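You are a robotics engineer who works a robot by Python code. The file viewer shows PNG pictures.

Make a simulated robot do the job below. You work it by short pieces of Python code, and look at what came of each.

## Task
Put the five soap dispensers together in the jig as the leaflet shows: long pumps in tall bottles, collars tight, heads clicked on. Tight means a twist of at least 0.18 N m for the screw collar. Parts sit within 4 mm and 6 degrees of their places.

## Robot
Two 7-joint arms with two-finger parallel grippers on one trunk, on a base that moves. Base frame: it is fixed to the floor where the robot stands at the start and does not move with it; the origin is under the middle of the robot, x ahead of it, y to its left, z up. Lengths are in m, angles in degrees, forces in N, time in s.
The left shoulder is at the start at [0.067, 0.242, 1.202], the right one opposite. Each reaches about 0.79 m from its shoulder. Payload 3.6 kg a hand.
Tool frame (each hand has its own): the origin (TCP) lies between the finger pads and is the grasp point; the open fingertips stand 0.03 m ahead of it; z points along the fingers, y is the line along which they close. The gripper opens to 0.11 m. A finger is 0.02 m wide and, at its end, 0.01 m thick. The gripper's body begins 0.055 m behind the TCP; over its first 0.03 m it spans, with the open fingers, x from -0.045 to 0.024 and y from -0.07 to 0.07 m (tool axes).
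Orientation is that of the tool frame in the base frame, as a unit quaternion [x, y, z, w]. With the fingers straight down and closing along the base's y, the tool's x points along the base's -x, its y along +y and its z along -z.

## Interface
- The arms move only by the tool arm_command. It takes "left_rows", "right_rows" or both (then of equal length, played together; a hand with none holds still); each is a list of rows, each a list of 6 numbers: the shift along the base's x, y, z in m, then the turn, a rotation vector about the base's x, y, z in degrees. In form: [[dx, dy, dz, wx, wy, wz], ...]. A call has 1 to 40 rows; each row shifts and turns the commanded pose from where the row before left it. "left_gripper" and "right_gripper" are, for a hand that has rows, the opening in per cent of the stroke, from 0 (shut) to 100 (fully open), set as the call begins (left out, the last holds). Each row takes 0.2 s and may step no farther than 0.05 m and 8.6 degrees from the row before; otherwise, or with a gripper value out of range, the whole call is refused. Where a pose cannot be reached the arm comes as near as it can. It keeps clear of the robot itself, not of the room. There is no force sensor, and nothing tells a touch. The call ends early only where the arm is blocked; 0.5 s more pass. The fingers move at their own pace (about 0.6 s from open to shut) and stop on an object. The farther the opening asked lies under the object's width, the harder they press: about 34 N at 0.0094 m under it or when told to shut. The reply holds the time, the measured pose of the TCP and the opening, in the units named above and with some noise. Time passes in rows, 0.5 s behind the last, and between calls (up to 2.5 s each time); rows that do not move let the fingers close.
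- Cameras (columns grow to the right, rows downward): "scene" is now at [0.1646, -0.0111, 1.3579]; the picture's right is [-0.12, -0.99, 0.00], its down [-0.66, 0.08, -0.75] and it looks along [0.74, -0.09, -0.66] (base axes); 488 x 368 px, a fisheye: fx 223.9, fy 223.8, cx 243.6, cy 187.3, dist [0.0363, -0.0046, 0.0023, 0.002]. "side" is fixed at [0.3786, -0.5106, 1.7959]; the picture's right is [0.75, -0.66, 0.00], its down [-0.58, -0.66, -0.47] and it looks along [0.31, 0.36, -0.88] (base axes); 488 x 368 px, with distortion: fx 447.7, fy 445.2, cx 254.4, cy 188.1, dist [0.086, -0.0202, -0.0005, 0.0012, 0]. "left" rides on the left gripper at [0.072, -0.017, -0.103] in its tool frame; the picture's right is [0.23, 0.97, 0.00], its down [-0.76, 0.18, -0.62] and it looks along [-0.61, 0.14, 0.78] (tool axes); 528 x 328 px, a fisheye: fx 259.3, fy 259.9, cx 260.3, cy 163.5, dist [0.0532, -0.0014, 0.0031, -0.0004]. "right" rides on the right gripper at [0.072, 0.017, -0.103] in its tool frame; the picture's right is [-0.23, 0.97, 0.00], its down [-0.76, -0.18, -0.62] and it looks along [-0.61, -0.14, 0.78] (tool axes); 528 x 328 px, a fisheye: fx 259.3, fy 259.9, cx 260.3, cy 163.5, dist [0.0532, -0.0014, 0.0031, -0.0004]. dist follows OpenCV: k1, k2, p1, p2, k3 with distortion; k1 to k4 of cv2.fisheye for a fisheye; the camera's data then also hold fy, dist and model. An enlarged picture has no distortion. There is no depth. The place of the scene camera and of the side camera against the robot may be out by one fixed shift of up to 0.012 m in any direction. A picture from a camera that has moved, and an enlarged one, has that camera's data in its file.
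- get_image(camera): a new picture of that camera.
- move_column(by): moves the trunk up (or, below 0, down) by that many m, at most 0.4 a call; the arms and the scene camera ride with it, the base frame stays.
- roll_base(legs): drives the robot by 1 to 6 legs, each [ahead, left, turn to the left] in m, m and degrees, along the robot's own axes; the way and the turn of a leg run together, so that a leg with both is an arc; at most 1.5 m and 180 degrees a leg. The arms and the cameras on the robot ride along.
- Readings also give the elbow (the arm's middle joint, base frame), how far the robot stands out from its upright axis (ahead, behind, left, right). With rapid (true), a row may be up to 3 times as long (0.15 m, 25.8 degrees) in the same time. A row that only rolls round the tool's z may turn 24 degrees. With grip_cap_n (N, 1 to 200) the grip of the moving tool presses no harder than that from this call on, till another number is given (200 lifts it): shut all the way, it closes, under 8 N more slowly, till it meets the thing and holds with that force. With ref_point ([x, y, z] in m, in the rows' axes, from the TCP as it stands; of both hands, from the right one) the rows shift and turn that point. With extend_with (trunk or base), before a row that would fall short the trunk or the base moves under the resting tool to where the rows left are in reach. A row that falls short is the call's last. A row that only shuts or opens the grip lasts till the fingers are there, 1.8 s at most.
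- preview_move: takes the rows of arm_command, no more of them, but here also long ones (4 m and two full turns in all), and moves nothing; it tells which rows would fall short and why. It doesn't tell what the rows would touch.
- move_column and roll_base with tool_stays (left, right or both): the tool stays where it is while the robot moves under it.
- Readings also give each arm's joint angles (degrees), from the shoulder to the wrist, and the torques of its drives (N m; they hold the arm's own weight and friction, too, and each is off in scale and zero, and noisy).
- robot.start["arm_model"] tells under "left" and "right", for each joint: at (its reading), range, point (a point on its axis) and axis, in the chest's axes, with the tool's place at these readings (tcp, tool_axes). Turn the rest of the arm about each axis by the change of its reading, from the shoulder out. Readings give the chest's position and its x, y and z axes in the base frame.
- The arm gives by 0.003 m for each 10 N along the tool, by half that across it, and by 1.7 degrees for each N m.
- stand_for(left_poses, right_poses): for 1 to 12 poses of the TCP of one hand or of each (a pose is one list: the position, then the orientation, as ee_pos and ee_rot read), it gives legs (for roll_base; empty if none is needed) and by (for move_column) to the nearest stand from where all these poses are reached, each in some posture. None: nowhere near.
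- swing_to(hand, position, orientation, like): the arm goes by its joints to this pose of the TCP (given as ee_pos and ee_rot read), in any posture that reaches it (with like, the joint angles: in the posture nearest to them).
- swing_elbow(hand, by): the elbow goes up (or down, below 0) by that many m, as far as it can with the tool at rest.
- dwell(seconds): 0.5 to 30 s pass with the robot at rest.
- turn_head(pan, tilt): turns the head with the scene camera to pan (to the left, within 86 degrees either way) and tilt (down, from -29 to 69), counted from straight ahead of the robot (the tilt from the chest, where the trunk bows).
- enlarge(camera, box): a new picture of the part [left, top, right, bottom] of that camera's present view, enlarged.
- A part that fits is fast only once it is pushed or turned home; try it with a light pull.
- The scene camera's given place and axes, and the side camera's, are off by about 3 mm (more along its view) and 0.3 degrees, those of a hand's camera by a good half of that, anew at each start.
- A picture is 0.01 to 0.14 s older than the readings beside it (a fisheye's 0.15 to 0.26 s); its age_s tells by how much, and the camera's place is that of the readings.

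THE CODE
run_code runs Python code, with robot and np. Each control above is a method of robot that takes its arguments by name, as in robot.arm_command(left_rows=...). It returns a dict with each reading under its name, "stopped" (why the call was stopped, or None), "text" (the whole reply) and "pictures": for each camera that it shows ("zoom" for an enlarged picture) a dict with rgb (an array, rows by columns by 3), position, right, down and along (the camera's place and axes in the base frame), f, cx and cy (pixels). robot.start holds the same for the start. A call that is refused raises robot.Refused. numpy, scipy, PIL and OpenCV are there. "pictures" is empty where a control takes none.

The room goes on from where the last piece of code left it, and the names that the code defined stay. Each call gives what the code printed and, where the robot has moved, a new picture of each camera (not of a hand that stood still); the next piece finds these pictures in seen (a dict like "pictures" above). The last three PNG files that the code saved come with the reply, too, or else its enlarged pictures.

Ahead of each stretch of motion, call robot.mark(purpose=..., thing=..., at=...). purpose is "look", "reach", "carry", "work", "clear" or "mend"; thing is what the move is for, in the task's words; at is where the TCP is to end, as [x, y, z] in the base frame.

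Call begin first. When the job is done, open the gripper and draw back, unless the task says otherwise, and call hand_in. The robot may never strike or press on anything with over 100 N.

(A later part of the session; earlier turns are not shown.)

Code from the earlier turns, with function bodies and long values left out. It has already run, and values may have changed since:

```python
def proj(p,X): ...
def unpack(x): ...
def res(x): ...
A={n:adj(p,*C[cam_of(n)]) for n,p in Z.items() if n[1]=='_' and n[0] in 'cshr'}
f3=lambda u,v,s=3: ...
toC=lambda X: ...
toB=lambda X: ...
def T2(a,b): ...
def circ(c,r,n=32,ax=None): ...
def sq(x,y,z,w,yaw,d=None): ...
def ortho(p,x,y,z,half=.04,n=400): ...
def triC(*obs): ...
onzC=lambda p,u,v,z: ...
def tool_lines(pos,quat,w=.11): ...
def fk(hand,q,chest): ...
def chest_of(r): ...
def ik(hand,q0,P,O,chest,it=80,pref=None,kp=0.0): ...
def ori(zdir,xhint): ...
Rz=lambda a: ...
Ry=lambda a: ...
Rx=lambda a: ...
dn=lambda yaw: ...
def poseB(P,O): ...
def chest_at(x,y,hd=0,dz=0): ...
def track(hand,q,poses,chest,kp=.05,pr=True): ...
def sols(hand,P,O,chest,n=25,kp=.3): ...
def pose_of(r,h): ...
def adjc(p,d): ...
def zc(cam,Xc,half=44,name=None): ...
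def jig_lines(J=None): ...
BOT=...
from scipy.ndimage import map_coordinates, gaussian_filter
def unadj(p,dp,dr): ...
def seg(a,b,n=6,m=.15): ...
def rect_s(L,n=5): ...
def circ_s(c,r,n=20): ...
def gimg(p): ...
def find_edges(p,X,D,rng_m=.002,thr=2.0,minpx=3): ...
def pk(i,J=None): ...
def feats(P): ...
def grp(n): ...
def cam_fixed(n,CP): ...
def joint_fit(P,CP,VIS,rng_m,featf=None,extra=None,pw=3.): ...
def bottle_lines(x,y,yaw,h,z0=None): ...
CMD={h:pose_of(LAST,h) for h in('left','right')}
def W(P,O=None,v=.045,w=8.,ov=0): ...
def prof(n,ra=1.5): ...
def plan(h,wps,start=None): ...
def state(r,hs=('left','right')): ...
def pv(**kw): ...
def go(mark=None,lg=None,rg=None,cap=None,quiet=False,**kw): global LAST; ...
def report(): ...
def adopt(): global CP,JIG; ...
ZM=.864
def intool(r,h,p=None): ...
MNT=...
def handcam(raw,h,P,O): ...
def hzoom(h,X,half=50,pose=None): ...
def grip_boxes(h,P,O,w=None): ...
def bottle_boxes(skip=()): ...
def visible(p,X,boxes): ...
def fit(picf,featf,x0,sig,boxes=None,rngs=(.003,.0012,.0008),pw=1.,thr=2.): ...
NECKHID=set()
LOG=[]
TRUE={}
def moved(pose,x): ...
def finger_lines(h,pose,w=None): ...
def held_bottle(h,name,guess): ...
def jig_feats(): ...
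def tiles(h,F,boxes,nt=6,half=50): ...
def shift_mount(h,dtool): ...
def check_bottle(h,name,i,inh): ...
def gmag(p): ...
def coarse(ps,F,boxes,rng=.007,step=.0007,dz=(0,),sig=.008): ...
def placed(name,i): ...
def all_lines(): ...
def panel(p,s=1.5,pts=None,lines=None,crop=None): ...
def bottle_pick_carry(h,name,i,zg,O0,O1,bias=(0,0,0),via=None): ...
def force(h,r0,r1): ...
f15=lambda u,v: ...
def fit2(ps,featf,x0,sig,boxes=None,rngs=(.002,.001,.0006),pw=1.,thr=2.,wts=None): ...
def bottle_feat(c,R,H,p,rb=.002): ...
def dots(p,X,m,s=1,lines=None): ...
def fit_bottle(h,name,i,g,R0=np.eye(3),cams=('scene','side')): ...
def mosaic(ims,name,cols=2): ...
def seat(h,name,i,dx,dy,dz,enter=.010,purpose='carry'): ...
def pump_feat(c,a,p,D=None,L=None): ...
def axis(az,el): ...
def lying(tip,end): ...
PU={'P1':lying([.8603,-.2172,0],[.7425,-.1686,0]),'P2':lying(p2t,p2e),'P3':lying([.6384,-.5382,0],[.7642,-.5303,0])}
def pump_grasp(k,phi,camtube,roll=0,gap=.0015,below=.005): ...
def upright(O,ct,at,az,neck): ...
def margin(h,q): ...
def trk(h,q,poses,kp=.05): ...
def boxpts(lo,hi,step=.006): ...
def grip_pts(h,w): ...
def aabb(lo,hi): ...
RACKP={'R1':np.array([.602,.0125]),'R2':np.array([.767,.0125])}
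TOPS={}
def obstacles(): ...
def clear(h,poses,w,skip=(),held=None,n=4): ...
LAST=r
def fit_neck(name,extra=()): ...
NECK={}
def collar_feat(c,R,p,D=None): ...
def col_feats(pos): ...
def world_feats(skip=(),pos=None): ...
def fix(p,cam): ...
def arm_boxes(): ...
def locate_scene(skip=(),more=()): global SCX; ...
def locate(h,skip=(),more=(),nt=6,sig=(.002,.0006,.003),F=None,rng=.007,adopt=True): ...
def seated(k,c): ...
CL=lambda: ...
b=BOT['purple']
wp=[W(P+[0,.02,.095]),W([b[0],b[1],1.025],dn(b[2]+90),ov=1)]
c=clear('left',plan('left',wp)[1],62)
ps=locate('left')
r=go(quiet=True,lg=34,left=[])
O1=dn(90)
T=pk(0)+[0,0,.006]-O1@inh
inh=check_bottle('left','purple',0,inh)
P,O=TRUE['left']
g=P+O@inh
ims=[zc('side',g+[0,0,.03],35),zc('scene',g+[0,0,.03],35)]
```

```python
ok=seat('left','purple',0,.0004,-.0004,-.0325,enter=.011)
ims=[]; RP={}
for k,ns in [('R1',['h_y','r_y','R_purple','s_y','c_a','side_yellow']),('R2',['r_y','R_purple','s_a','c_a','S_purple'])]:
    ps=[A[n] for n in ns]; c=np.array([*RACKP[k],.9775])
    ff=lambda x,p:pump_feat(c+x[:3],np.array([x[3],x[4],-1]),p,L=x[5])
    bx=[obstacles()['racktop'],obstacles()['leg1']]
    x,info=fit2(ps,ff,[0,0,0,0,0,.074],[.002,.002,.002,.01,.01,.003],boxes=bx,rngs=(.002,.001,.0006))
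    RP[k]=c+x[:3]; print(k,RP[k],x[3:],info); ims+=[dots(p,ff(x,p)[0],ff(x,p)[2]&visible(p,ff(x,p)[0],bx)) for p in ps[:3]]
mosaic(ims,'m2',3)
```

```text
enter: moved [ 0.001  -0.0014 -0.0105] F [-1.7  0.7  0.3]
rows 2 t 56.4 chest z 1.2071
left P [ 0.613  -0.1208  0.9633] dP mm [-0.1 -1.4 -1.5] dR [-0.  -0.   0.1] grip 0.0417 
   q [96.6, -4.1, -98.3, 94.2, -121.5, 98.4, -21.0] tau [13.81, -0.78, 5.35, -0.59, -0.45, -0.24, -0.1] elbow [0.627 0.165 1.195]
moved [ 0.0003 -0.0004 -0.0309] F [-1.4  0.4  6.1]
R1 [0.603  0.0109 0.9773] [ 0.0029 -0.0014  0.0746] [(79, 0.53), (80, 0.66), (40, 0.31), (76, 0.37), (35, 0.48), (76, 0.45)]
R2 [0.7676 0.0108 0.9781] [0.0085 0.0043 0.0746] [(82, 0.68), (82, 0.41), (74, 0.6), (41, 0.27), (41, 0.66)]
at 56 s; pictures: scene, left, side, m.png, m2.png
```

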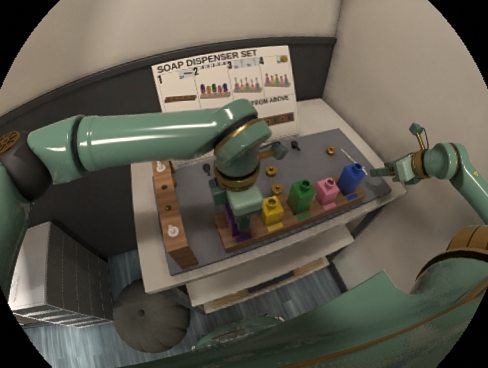

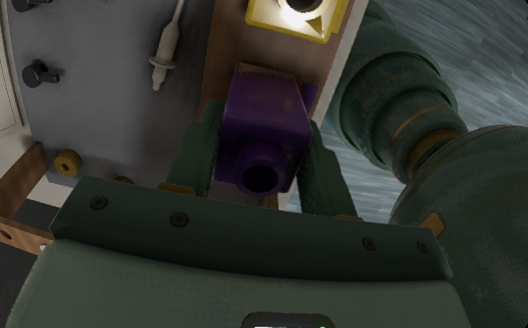

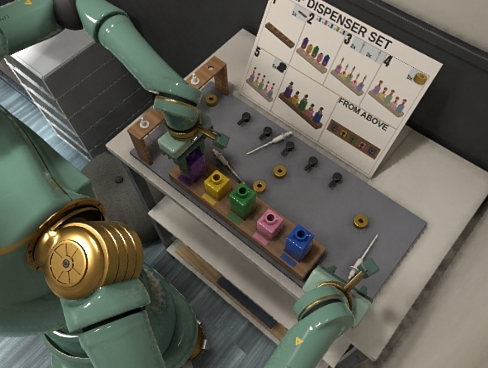

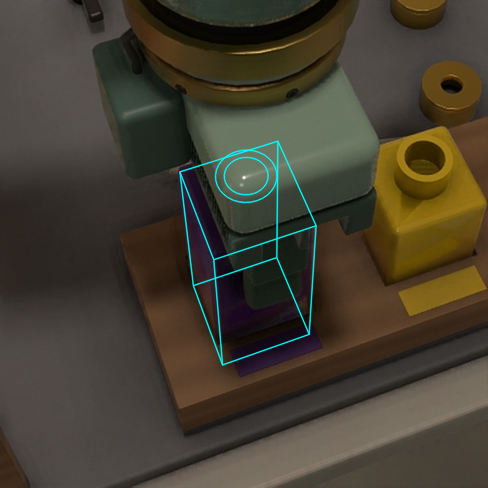

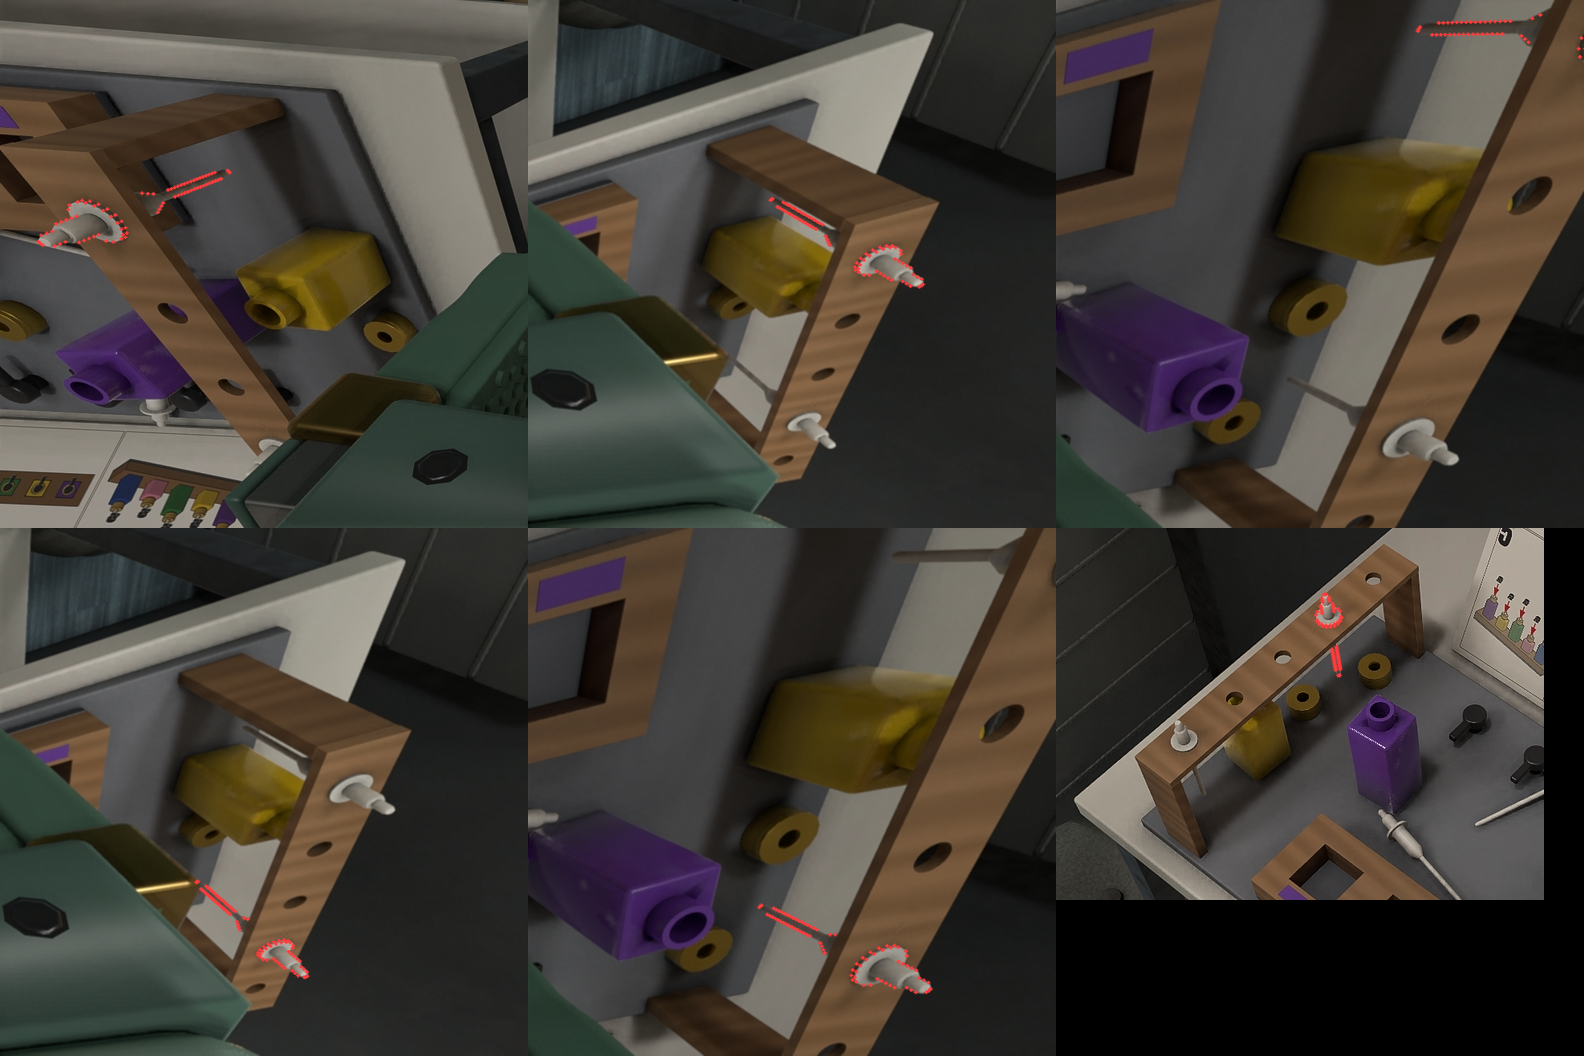

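```python
go(('clear','purple bottle'),lg=60,left=[],quiet=True); placed('purple',0)
P,O=CMD['left']; RACKP.update({k:v[:2] for k,v in RP.items()}); RP['R1'][2]=RP['R2'][2]=.9777
c=RP['R1']
wp=[W([P[0],P[1],1.05]),W([c[0],c[1],1.052],ov=1)]
assert clear('left',plan('left',wp)[1],60)>.005
go(('reach','short pump'),left=wp)
def pf(c,a,pos,L=None):
    X,D,m=pump_feat(np.array(c),np.array(a,float),dict(position=toB(pos)),L=L); return (X[m],D[m])
campos=lambda h:CMD[h][0]+CMD[h][1]@MNT[h][0]
locate_scene()
for k in('purple','yellow'):
    n_,im=fit_neck(k); seated(k,n_)
F=world_feats((),campos('left'))+[pf(RP[k],[0,0,-1],campos('left'),.0746) for k in RP]
ps=locate('left',F=F)
FX=np.concatenate([f[0] for f in F])
mosaic([dots(p,FX,visible(p,FX,bottle_boxes())) for p in ps],'m',3)
```

```text
clear: finger-purple 9 mm @0, tip-purple 9 mm @0, tip-purple_neck 19 mm @0, finger-purple_neck 19 mm @0
rows 6 t 58.7 chest z 1.2064
left P [0.6018 0.0097 1.05  ] dP mm [-1.2 -1.3 -2. ] dR [-0.  -0.   0.1] grip 0.0596 
   q [106.6, 20.2, -91.6, 119.6, -115.2, 105.5, -23.7] tau [14.5, -0.13, 6.66, -1.4, 0.04, 0.06, -0.15] elbow [0.62  0.3   1.249]
scene [-0.5 -0.1 -0.1] [ 0.11 -0.03 -0.03] {'n': 580, 'med': 0.22, 'inl': 0.99}
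purple [ 0.6135 -0.1187  0.9837] [0.3 0.4 0.1] [(48, 0.3), (46, 0.43)]
yellow [ 0.6128 -0.194   0.9556] [-0.5  0.2  0. ] [(48, 0.25), (47, 0.47)]
left true-cmd mm [-1.1 -3.2 -1.4] deg [-0.14 -0.29  0.11] {'n': 170, 'med': 0.45, 'inl': 0.8} | reading-true [-0.1  1.9 -0.6] | cam-true [ 2.3  0.8 -0.9]
at 59 s; pictures: scene, left, side, m.png
```

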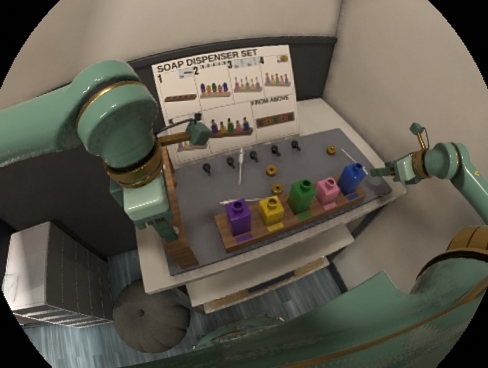

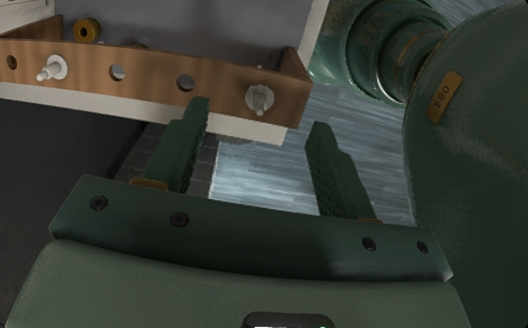

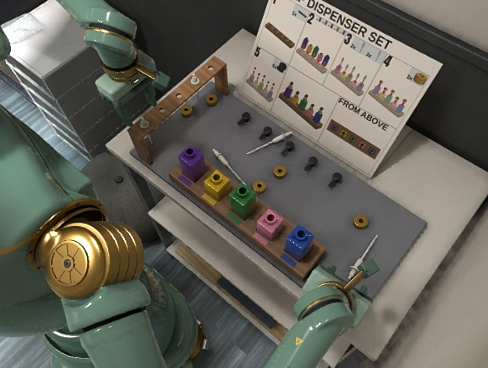

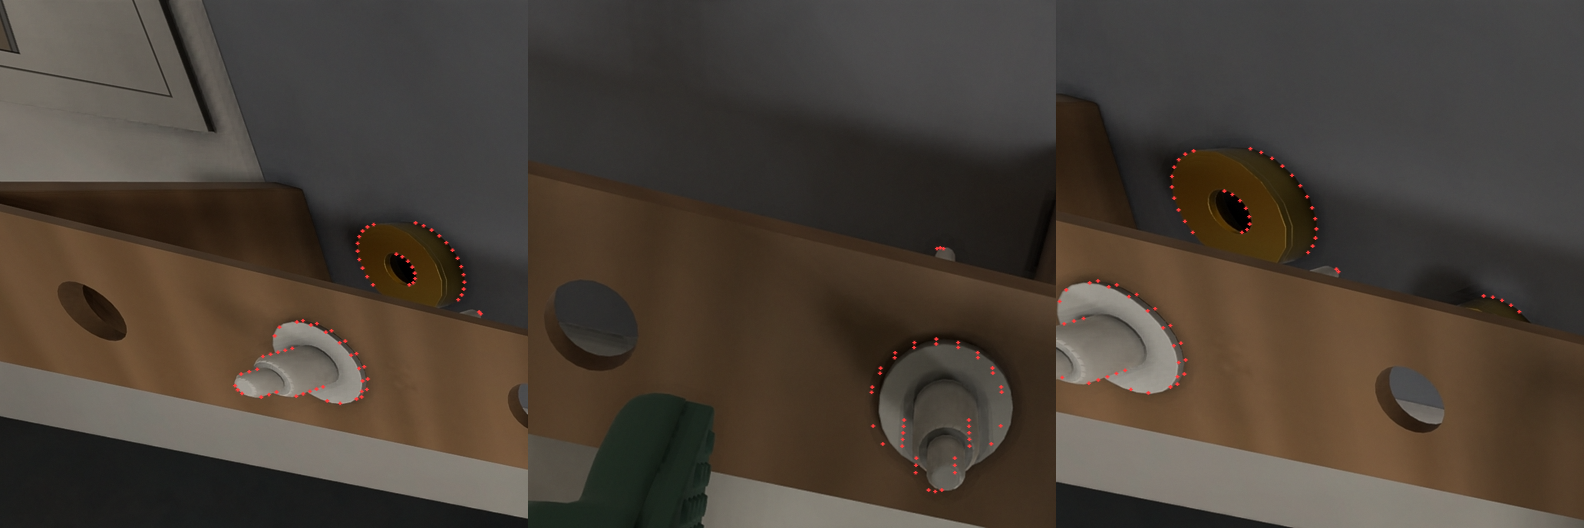

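```python
def see(h,featf,c,half=45,sig=(.002,.002,.0005),rng=.004,boxes=None,pose=None,extra=()):
    """shift of an object (featf(dx,p)) as the hand camera sees it"""
    P,O=pose or CMD[h]; p=handcam(hzoom(h,c,half,pose=(P,O)),h,P,O); bx=grip_boxes(h,P,O) if boxes is None else boxes
    X,D,m=featf(np.zeros(3),p); s=coarse([p],[(X[m],D[m])],bx,rng=rng,step=.0004)
    x,info=fit2([p]+list(extra),featf,s,sig,boxes=bx,rngs=(.001,.0006,.0004))
    X,D,m=featf(x,p); print('seen shift mm',np.round(x*1000,1),info)
    return x,dots(p,X,m&visible(p,X,bx))
def pump_top(c,a,p):
    X,D,m=pump_feat(c,a,p); return X,D,m&((X-c)@a<.0005)
CMD['left']=TRUE['left']
dx,im=see('left',lambda x,p:pump_top(c+x,np.array([0,0,-1.]),p),c+[0,0,.01]); c1=c+dx
go(('reach','short pump'),lg=26,left=[W([c1[0],c1[1],c1[2]+.0345],dn(90),v=.02)])
dx,im2=see('left',lambda x,p:pump_top(c1+x,np.array([0,0,-1.]),p),c1+[0,0,.01])
mosaic([im,im2,panel(zc('side',c1+[0,0,.015],30),1),panel(zc('scene',c1+[0,0,.015],30),1)],'m',2)
```

```text
seen shift mm [-1.4 -0.2 -0.2] [(39, 0.33)]
rows 2 t 59.6 chest z 1.2064
left P [0.6026 0.0115 1.0103] dP mm [ 1.   0.8 -1.7] dR [ 0.2  0.1 -0.1] grip 0.0256 
   q [102.6, 20.4, -95.3, 120.1, -119.2, 102.0, -21.9] tau [13.39, 0.14, 6.6, -0.42, -0.1, -0.14, -0.15] elbow [0.624 0.3   1.228]
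seen shift mm [-0.2 -0.3 -0.4] [(38, 0.47)]
at 60 s; pictures: scene, left, side, m.png
```

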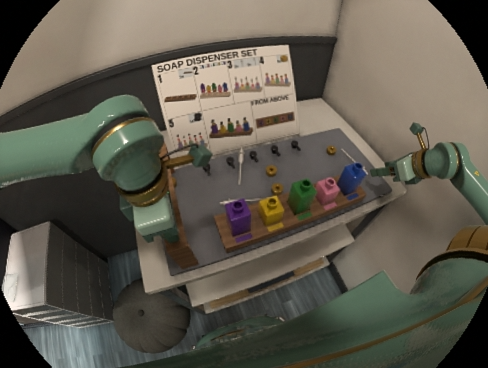

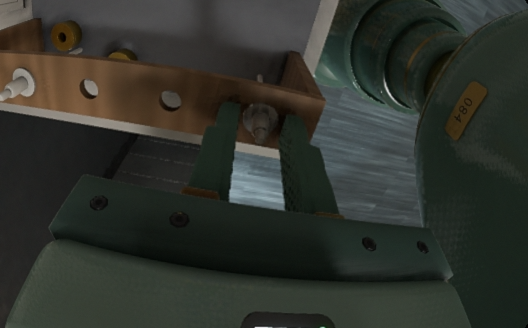

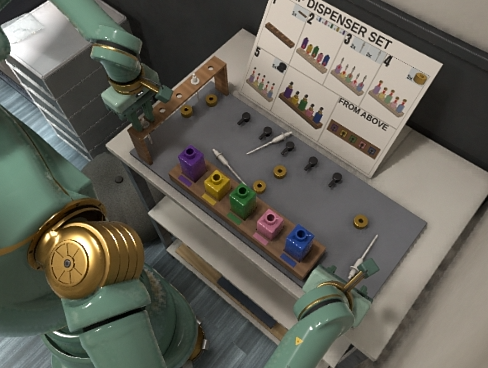

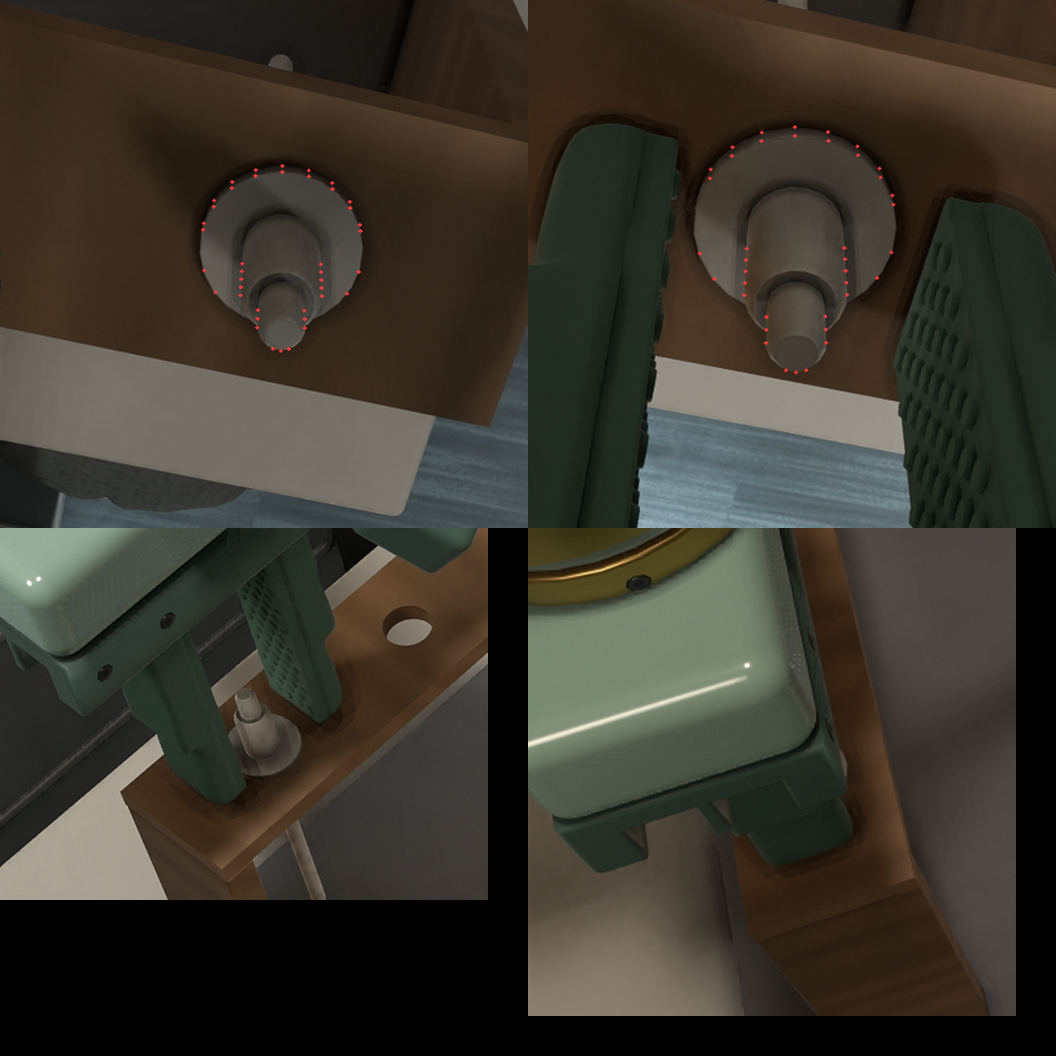

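```python
P,O=CMD['left']
ph=handcam(hzoom('left',c1+[0,0,.01],45),'left',P,O); ps_=zc('side',c1+[0,0,.015],30)
X,e=triC((ph,678-528,137),(ps_,326,723-528)); print('fingertip corner in tool',(X-P)@O,e,'z',X[2])
c1=c1+dx; ct=(c1-P)@O; ct[1]=0
r=go(lg=4,left=[],quiet=True); print(r['left_grip_width'])
LS=.0746
T=NECK['yellow']+[0,0,LS+.008]-O@ct
wp=[W(P+[0,0,.03],v=.02),W(P+[0,0,.098],ov=1),W([T[0],T[1]+.004,P[2]+.098],ov=1),W(T,v=.02,ov=1)]
held=ct+np.outer(np.linspace(0,LS,12),[0,0,1])
clear('left',plan('left',wp)[1][4:],11,held=held,skip=['R1']); pv(left=wp)
RACKP.pop('R1')
go(('carry','short pump'),left=wp)
def fit_pump(h,ct,at,L,neck,cams=('scene','side'),more=(),loc=True):
    P,O=CMD[h]; c=P+O@ct; a=O@at
    hb=[(c+a*(L-.026)/2,ori(a,[1,0,0.1]),np.array([.008,.008,(L+.026)/2]))]
    if loc:
        try: locate(h,more=hb)
        except Exception as e: print('no locate',e); TRUE[h]=CMD[h]
    else: TRUE[h]=CMD[h]
    if 'scene' in cams: locate_scene(more=hb)
    P,O=TRUE[h]; c=P+O@ct; a=O@at; u=np.cross(a,[1,0,0]); u/=np.linalg.norm(u); v=np.cross(a,u)
    ps=[zc(k,c+a*L*.45,44 if k=='side' else 48) for k in cams]; r=hzoom(h,c+a*.01,60,pose=TRUE[h])
    if r: ps.append(handcam(r,h,P,O))
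    ff=lambda x,p:pump_feat(c+x[:3],a+u*x[3]+v*x[4],p,L=L)
    bx=grip_boxes(h,P,O)+bottle_boxes()+list(more)
    x,info=fit2(ps,ff,np.zeros(5),[.002,.002,.002,.03,.03],boxes=bx,rngs=(.004,.002,.001,.0006))
    c=c+x[:3]; a=a+u*x[3]+v*x[4]; a/=np.linalg.norm(a)
    print('flange-neck mm',np.round((c-neck)*1000,1),'end-neck mm',np.round((c+a*L-neck)*1000,1),'shift',np.round(x[:3]*1000,1),'tilt',np.round(np.degrees(a[:2]),1),info)
    mosaic([dots(p,ff(x,p)[0],ff(x,p)[2]&visible(p,ff(x,p)[0],bx),s=1.15,lines=[circ(neck,.008)]) for p in ps],'m',3)
    return c,a
c,a=fit_pump('left',ct,np.array([0,0,1.]),LS,NECK['yellow'])
```

```text
fingertip corner in tool [ 0.0128 -0.0141  0.0245] [0.0009, 0.0009] z 0.9875343008448927
0.009
clear: held-yellow_neck 8 mm @5, held-purple_neck 17 mm @1, held-yellow 24 mm @5, held-purple 33 mm @1
every row is in reach
rows 9 t 62.5 chest z 1.2043
left P [ 0.6143 -0.1898  1.0736] dP mm [1.5 3.8 0.5] dR [ 0.1  0.2 -0.1] grip 0.009 
   q [110.8, -17.1, -91.6, 76.3, -109.9, 106.5, -30.4] tau [13.82, 2.72, 6.65, -1.44, -0.12, -0.13, -0.04] elbow [0.6   0.098 1.27 ]
left true-cmd mm [0.8 4.3 0.7] deg [ 0.2   0.21 -0.1 ] {'n': 77, 'med': 0.77, 'inl': 0.69} | reading-true [ 0.7 -0.5 -0.3] | cam-true [ 0.6 -3.4 -2.3]
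scene [-0.3 -0.2  0. ] [ 0.09 -0.03 -0.04] {'n': 521, 'med': 0.2, 'inl': 1.0}
flange-neck mm [ 1.   2.7 86.8] end-neck mm [ 0.8  3.  12.2] shift [ 0.3 -1.8  3.5] tilt [-0.1  0.3] [(38, 1.4), (52, 0.72), (44, 0.45)]
at 63 s; pictures: scene, left, side, m.png
```

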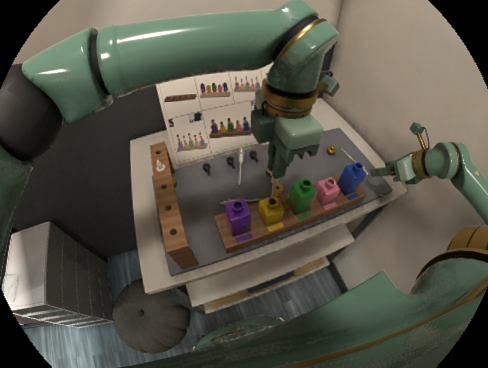

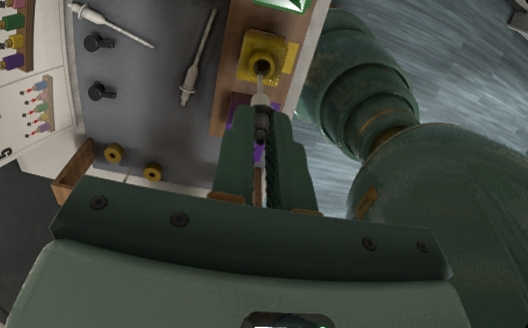

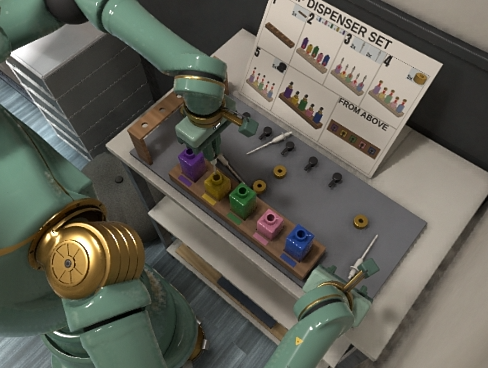

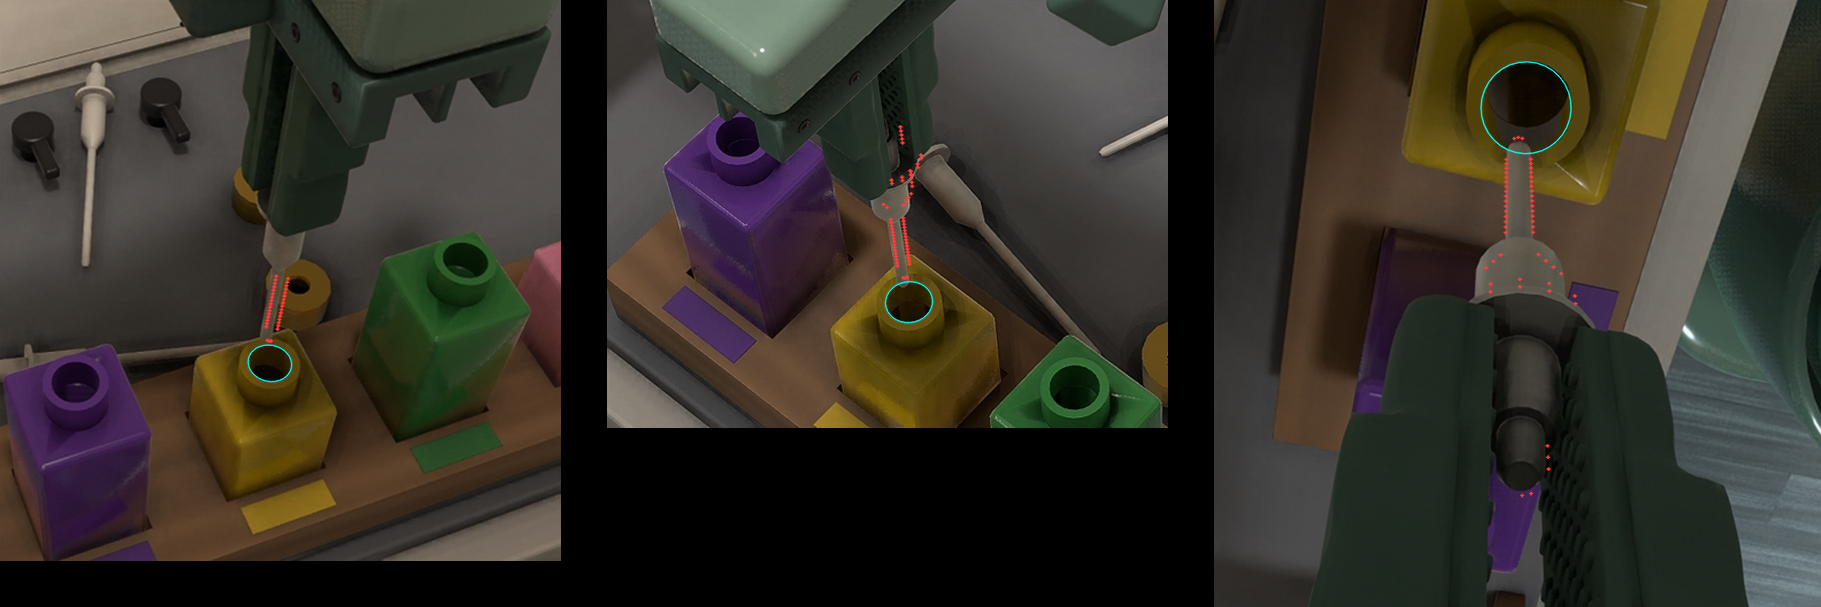

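```python
_fe=find_edges
def find_edges(p,X,D,rng_m=.002,thr=2.0,minpx=3):
    if D.shape[1]==3: return _fe(p,X,D,rng_m,thr,minpx)
    N=D[:,3:]; D=D[:,:3]
    q=proj(p,toB(X)); t=proj(p,toB(X+D*.001))-q; t/=np.linalg.norm(t,axis=1)[:,None]+1e-9; nrm=np.c_[-t[:,1],t[:,0]]
    sg=np.sign(((proj(p,toB(X+N*.001))-q)*nrm).sum(1)); has=np.linalg.norm(N,axis=1)>0
    dist=np.linalg.norm(toB(X)-p['position'],axis=1).mean(); R=max(minpx,rng_m*p['f']/dist)
    s=np.arange(-R-1,R+1.01,.5); im=gimg(p); H,W_=im.shape[:2]; pr=0
    for o in(-1.5,0,1.5):
        pts=q[:,None,:]+nrm[:,None,:]*s[None,:,None]+t[:,None,:]*o
        pr=pr+np.stack([map_coordinates(im[...,c],[pts[...,1],pts[...,0]],order=1,mode='nearest') for c in range(3)],-1)/3
    d=pr[:,2:]-pr[:,:-2]; g=np.linalg.norm(d,axis=2); g=np.where(has[:,None]&((d@POLW)*sg[:,None]<=0),0,g); s=s[1:-1]
    i=(g*np.exp(-.5*(s/R)**2)).argmax(1); ar=np.arange(len(i))
    ok=(i>0)&(i<len(s)-1)&(g[ar,i]>thr)&(q[:,0]>6)&(q[:,0]<W_-6)&(q[:,1]>6)&(q[:,1]<H-6)&((toB(X)-p['position'])@p['along']>0.02)
    i=np.clip(i,1,len(s)-2); a,b,c=g[ar,i-1],g[ar,i],g[ar,i+1]
    off=s[i]+.5*np.clip(.5*(a-c)/(a-2*b+c-1e-9),-1,1)
    return q+nrm*off[:,None],nrm,ok
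POLW=np.array([.2,.3,.5])
def pump_pol(c,a,p,L=None):
    a=a/np.linalg.norm(a); X,D,m=pump_feat(c,a,p,L=L); s=(X-c)@a; N=-(X-c-np.outer(s,a)); N/=np.linalg.norm(N,axis=1)[:,None]
    N[-3:]=-a; N[-6:-3]=a; N[70:97]=0
    # the flange hides what lies behind it
    o=toC(p['position']); so=(o-c)@a; t=(-.001-so)/(s-so+1e-9); Y=o+(X-o)*t[:,None]-c; hid=(t>0)&(t<1)&(np.linalg.norm(Y-np.outer(Y@a,a),axis=1)<.0112); hid[70:97]=False
    return X,np.c_[D,N],m&~hid
def grip_boxes(h,P,O,w=None):
    w=(LAST[h+'_grip_width'] if w is None else w)
    B=[(P+O@[0,s*(w/2+.0062),.016],O,np.array([.0105,.0062,.0145])) for s in(1,-1)]+[(P+O@[0,s*(w/2+.009),-.028],O,np.array([.0125,.009,.031])) for s in(1,-1)]
    B.append((P+O@[-.008,0,-.075],O,np.array([.031,.064,.019])))
    return B
def fit_pump(h,ct,at,L,neck,cams=('scene','side'),more=(),loc=True,rngs=(.003,.0015,.0008),sig=(.0015,.02)):
    P,O=CMD[h]; c=P+O@ct; a=O@at
    hb=[(c+a*(L-.026)/2,ori(a,[1,0,0.1]),np.array([.008,.008,(L+.026)/2]))]
    TRUE[h]=CMD[h]
    if loc:
        try: locate(h,more=hb)
        except Exception as e: print('no locate',e)
    if 'scene' in cams: locate_scene(more=hb)
    P,O=TRUE[h]; c=P+O@ct; a=O@at; u=np.cross(a,[1,0,0]); u/=np.linalg.norm(u); v=np.cross(a,u)
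    ps=[zc(k,c+a*L*.45,44 if k=='side' else 48) for k in cams]; r=hzoom(h,c+a*.01,60,pose=TRUE[h])
    if r: ps.append(handcam(r,h,P,O))
    ff=lambda x,p:pump_pol(c+x[:3],a+u*x[3]+v*x[4],p,L=L)
    bx=grip_boxes(h,P,O)+bottle_boxes()+list(more)
    x,info=fit2(ps,ff,np.zeros(5),[sig[0]]*3+[sig[1]]*2,boxes=bx,rngs=rngs)
    c1=c+x[:3]; a1=a+u*x[3]+v*x[4]; a1/=np.linalg.norm(a1)
    print('flange-neck mm',np.round((c1-neck)*1000,1),'end-neck mm',np.round((c1+a1*L-neck)*1000,1),'shift',np.round(x[:3]*1000,1),'tilt',np.round(np.degrees(a1[:2]),1),info)
    mosaic([dots(p,ff(x,p)[0],ff(x,p)[2]&visible(p,ff(x,p)[0],bx),s=1.15,lines=[circ(neck,.008)]) for p in ps],'m',3)
    return c1,a1
c,a=fit_pump('left',ct,np.array([0,0,1.]),LS,NECK['yellow'],loc=False)
```

```text
scene [-0.3 -0.3  0.1] [ 0.09 -0.03 -0.04] {'n': 524, 'med': 0.2, 'inl': 1.0}
flange-neck mm [ 1.   3.1 81.8] end-neck mm [1.1 2.9 7.2] shift [ 0.2 -1.2 -1.5] tilt [ 0.1 -0.1] [(45, 1.03), (57, 0.69), (41, 0.63)]
at 63 s; pictures: m.png
```

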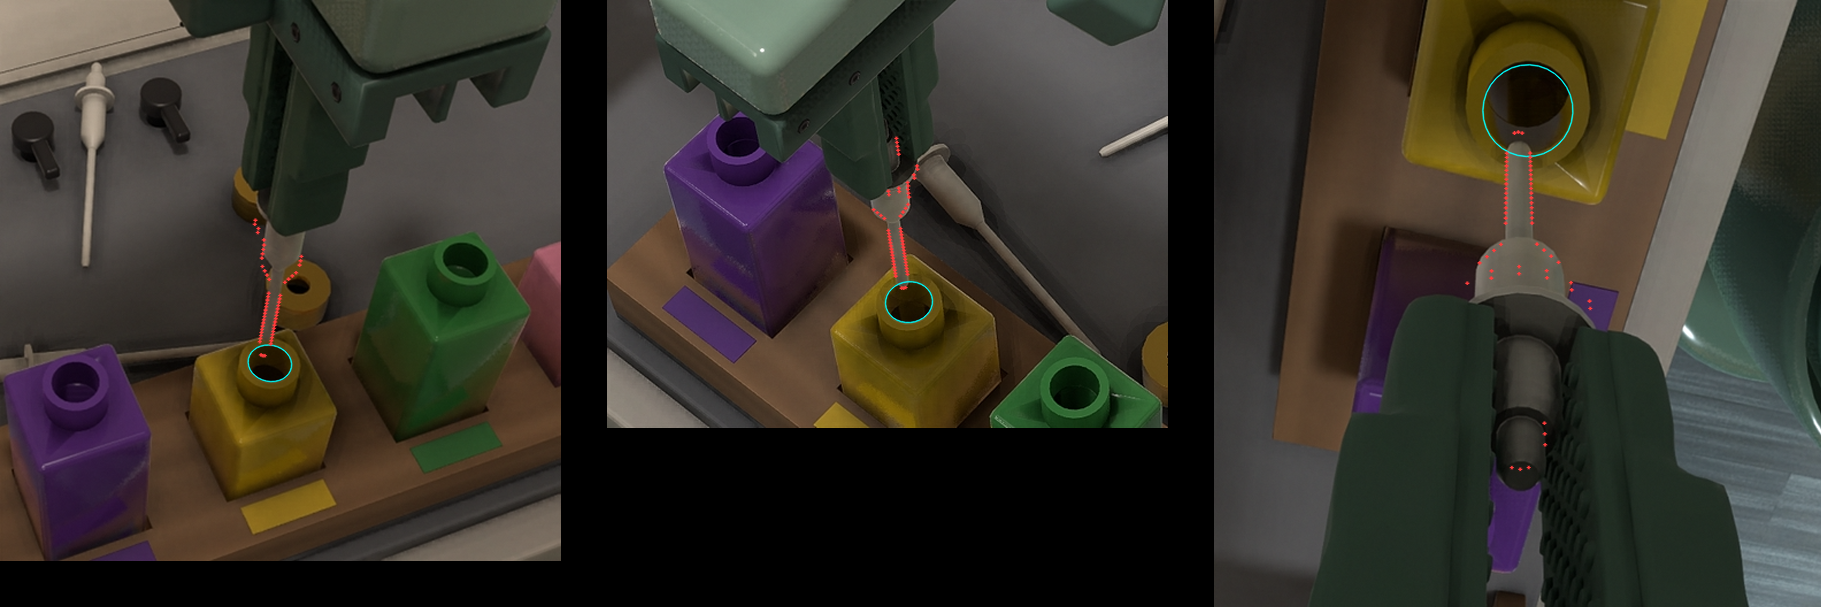

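```python
def put_pump(h,name,dx,dy,depth,thing,O1=None):
    P,O=CMD[h]; r0=LAST; O1=O if O1 is None else O1
    go(('carry',thing),quiet=True,**{h:[W(P+[dx,dy,-.010],O1,v=.012),W(P+[dx,dy,-depth+.034],v=.025,ov=1),W(P+[dx,dy,-depth+.012],v=.012)]})
    F=force(h,r0,LAST); print('in: moved',pose_of(LAST,h)[0]-pose_of(r0,h)[0],'F',F)
    if F[2]<7:
        go(**{h:[W(P+[dx,dy,-depth],v=.008)]}); print('moved',pose_of(LAST,h)[0]-pose_of(r0,h)[0],'F',force(h,r0,LAST))
    else: print('CAUGHT')
    n=NECK[name]; ps=[zc('side',n,28),zc('scene',n,26)]
    mosaic([dots(p,*pump_top(n,np.array([0,0,-1.]),p)[::2],s=1.5) for p in ps],'m',2)
put_pump('left','yellow',-.001,-.004,.0835,'short pump')
```

```text
in: moved [-0.0022 -0.0046 -0.0735] F [0.7 1.  0.8]
rows 2 t 64.7 chest z 1.208
left P [ 0.6119 -0.196   0.9897] dP mm [-0.7 -2.7 -0.7] dR [ 0.   0.2 -0.1] grip 0.009 
   q [99.8, -18.4, -97.2, 76.1, -116.4, 99.7, -26.1] tau [13.12, -0.3, 6.84, -0.89, -0.01, -0.14, -0.18] elbow [0.607 0.092 1.212]
moved [-0.0024 -0.0062 -0.0839] F [1.4 1.3 1.2]
at 65 s; pictures: scene, left, side, m.png
```

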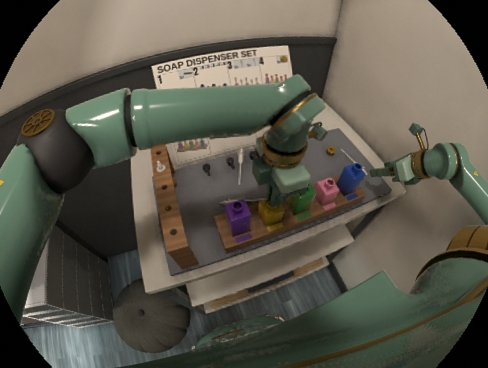

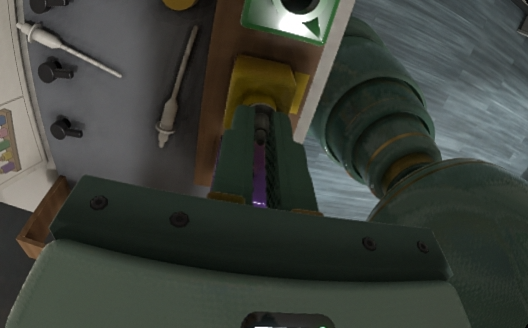

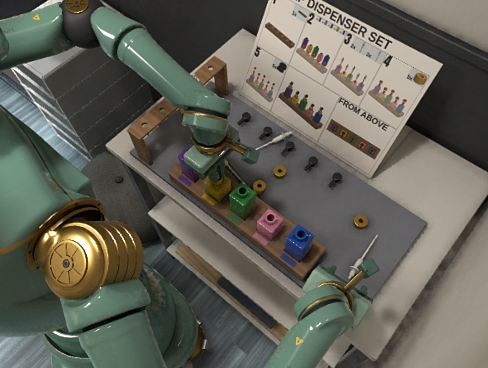

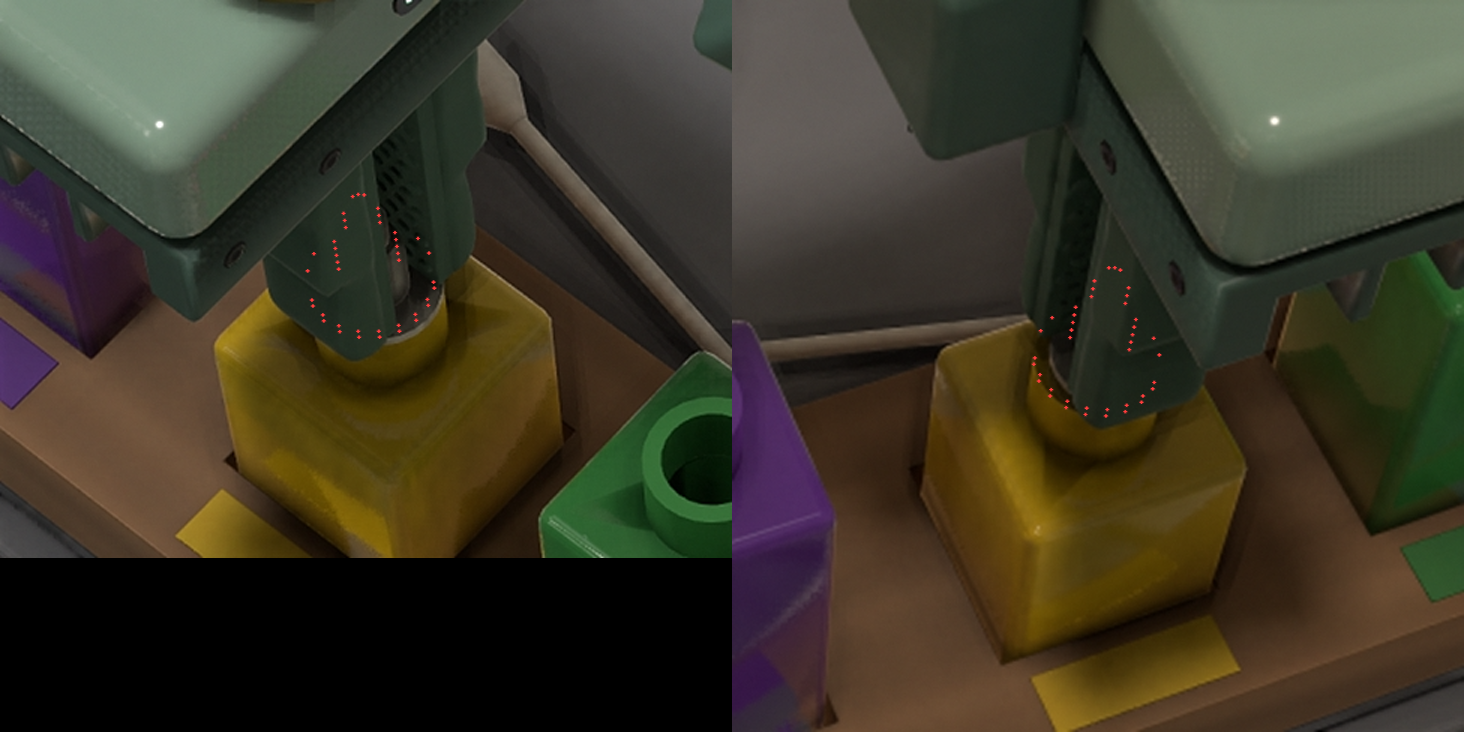

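```python
P,O=CMD['left']; r0=LAST
go(('work','short pump'),left=[W(P+[0,.0018,0]),W(P+[0,.0018,-.002])]); print('F',force('left',r0,LAST))
n=NECK['yellow']; ps=[zc('side',n,28),zc('scene',n,26)]
mosaic([dots(p,*pump_top(n,np.array([0,0,-1.]),p)[::2],s=1.5) for p in ps],'m',2)
```

```text
rows 2 t 65.2 chest z 1.2081
left P [ 0.6126 -0.1931  0.9876] dP mm [ 0.1 -1.6 -0.8] dR [ 0.1  0.1 -0.1] grip 0.009 
   q [99.7, -18.1, -97.3, 76.6, -116.5, 99.4, -25.8] tau [12.21, 0.83, 5.09, -0.36, -0.04, 0.0, -0.08] elbow [0.607 0.092 1.213]
F [-0.3 -1.3  4.3]
at 65 s; pictures: scene, side, m.png
```

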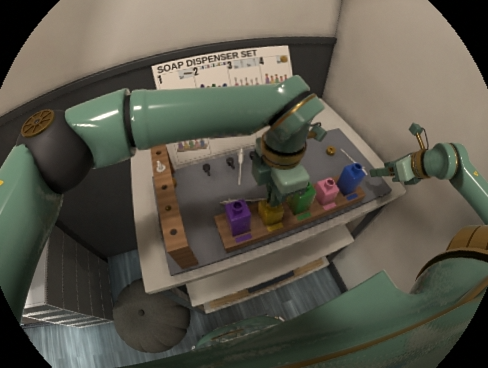

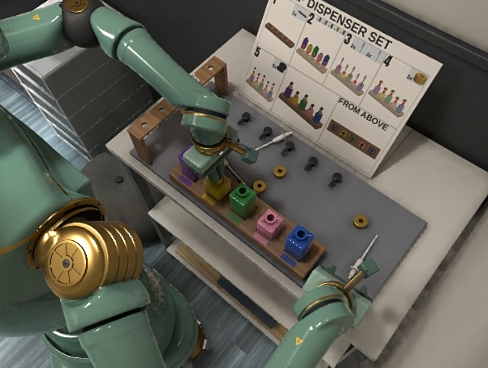

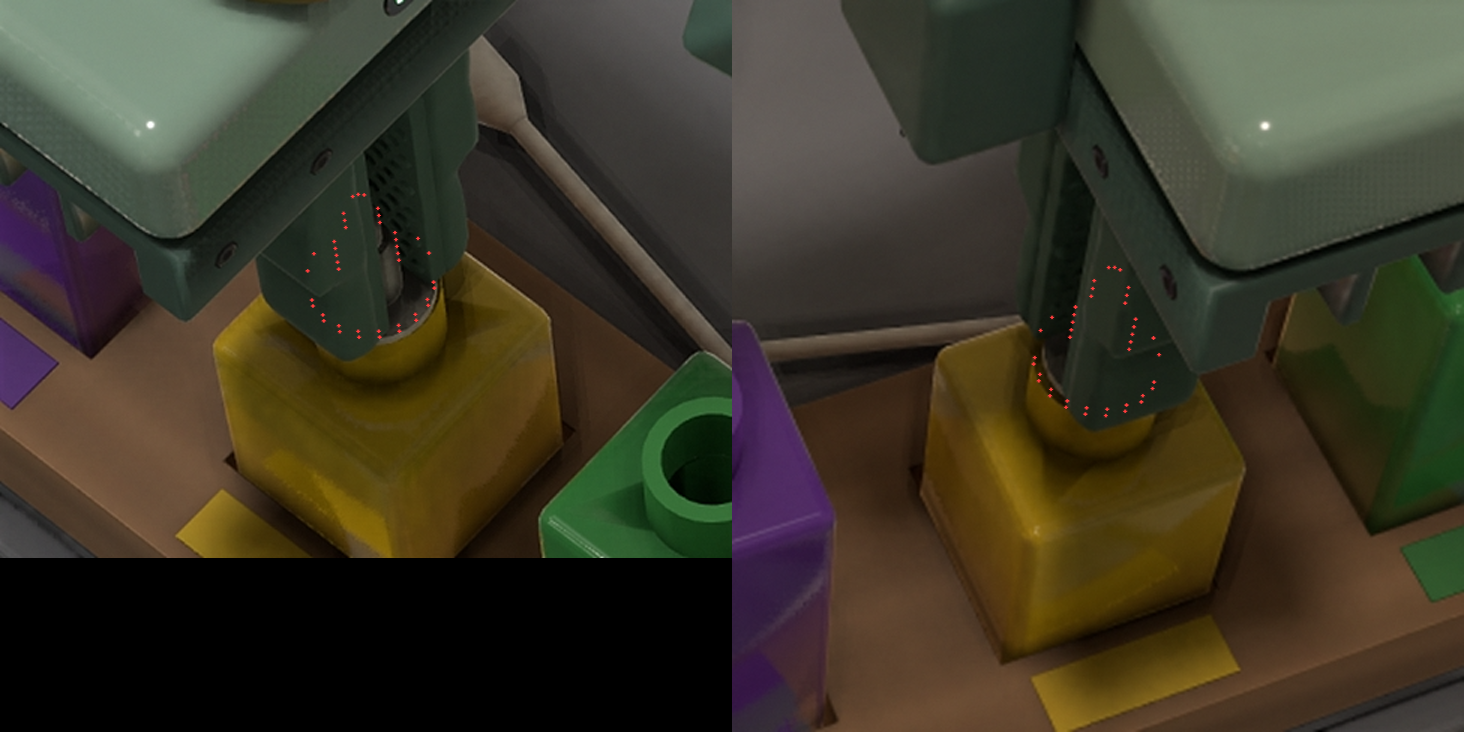

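```python
go(('clear','short pump'),lg=40,left=[],quiet=True); TOPS['yellow']=(.005,.0255); NECKHID.add('yellow')
P,O=CMD['left']; OC=Rx(-35)@dn(90)
wp=[W(P+[0,0,.065]),W([.73,.22,1.04],OC,ov=2)]
assert clear('left',plan('left',wp)[1],40)>.005
go(('clear','short pump'),left=wp)
def ppf(k,h):
    X,D,m=pump_pol(PU[k][:3],axis(*PU[k][3:]),dict(position=toB(campos(h)))); return (X[m],D[m][:,:3])
F=world_feats((),campos('right'))+[ppf('P3','right')]
ps=locate('right',F=F,sig=(.002,.0012,.003))
FX=np.concatenate([f[0] for f in F])
mosaic([dots(p,FX,visible(p,FX,bottle_boxes())) for p in ps],'m',3)
n=NECK['yellow']; ps=[zc('side',n,28),zc('scene',n,26)]
mosaic([dots(p,*pump_top(n,np.array([0,0,-1.]),p)[::2],s=1.5) for p in ps],'m2',2)
```

```text
clear: tip-yellow_neck 9 mm @0, tip-yellow_top 13 mm @0, finger-yellow_top 15 mm @0, tip-yellow 19 mm @0
rows 13 t 68.9 chest z 1.2063
left P [0.7295 0.2186 1.0369] dP mm [-0.5 -1.4 -3.1] dR [ 0.1  0.2 -0.5] grip 0.0394 
   q [87.7, 63.3, -79.2, 101.9, -90.3, 85.3, -80.4] tau [14.18, 0.58, 7.33, 0.51, 0.35, -0.11, -0.07] elbow [0.491 0.483 1.181]
right true-cmd mm [2.4 0.9 1.2] deg [-0.3  -0.09  0.07] {'n': 446, 'med': 0.41, 'inl': 0.92} | reading-true [-3.4 -1.4 -0.2] | cam-true [-1.1  0.3 -1.3]
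at 69 s; pictures: scene, left, side, m.png, m2.png
```

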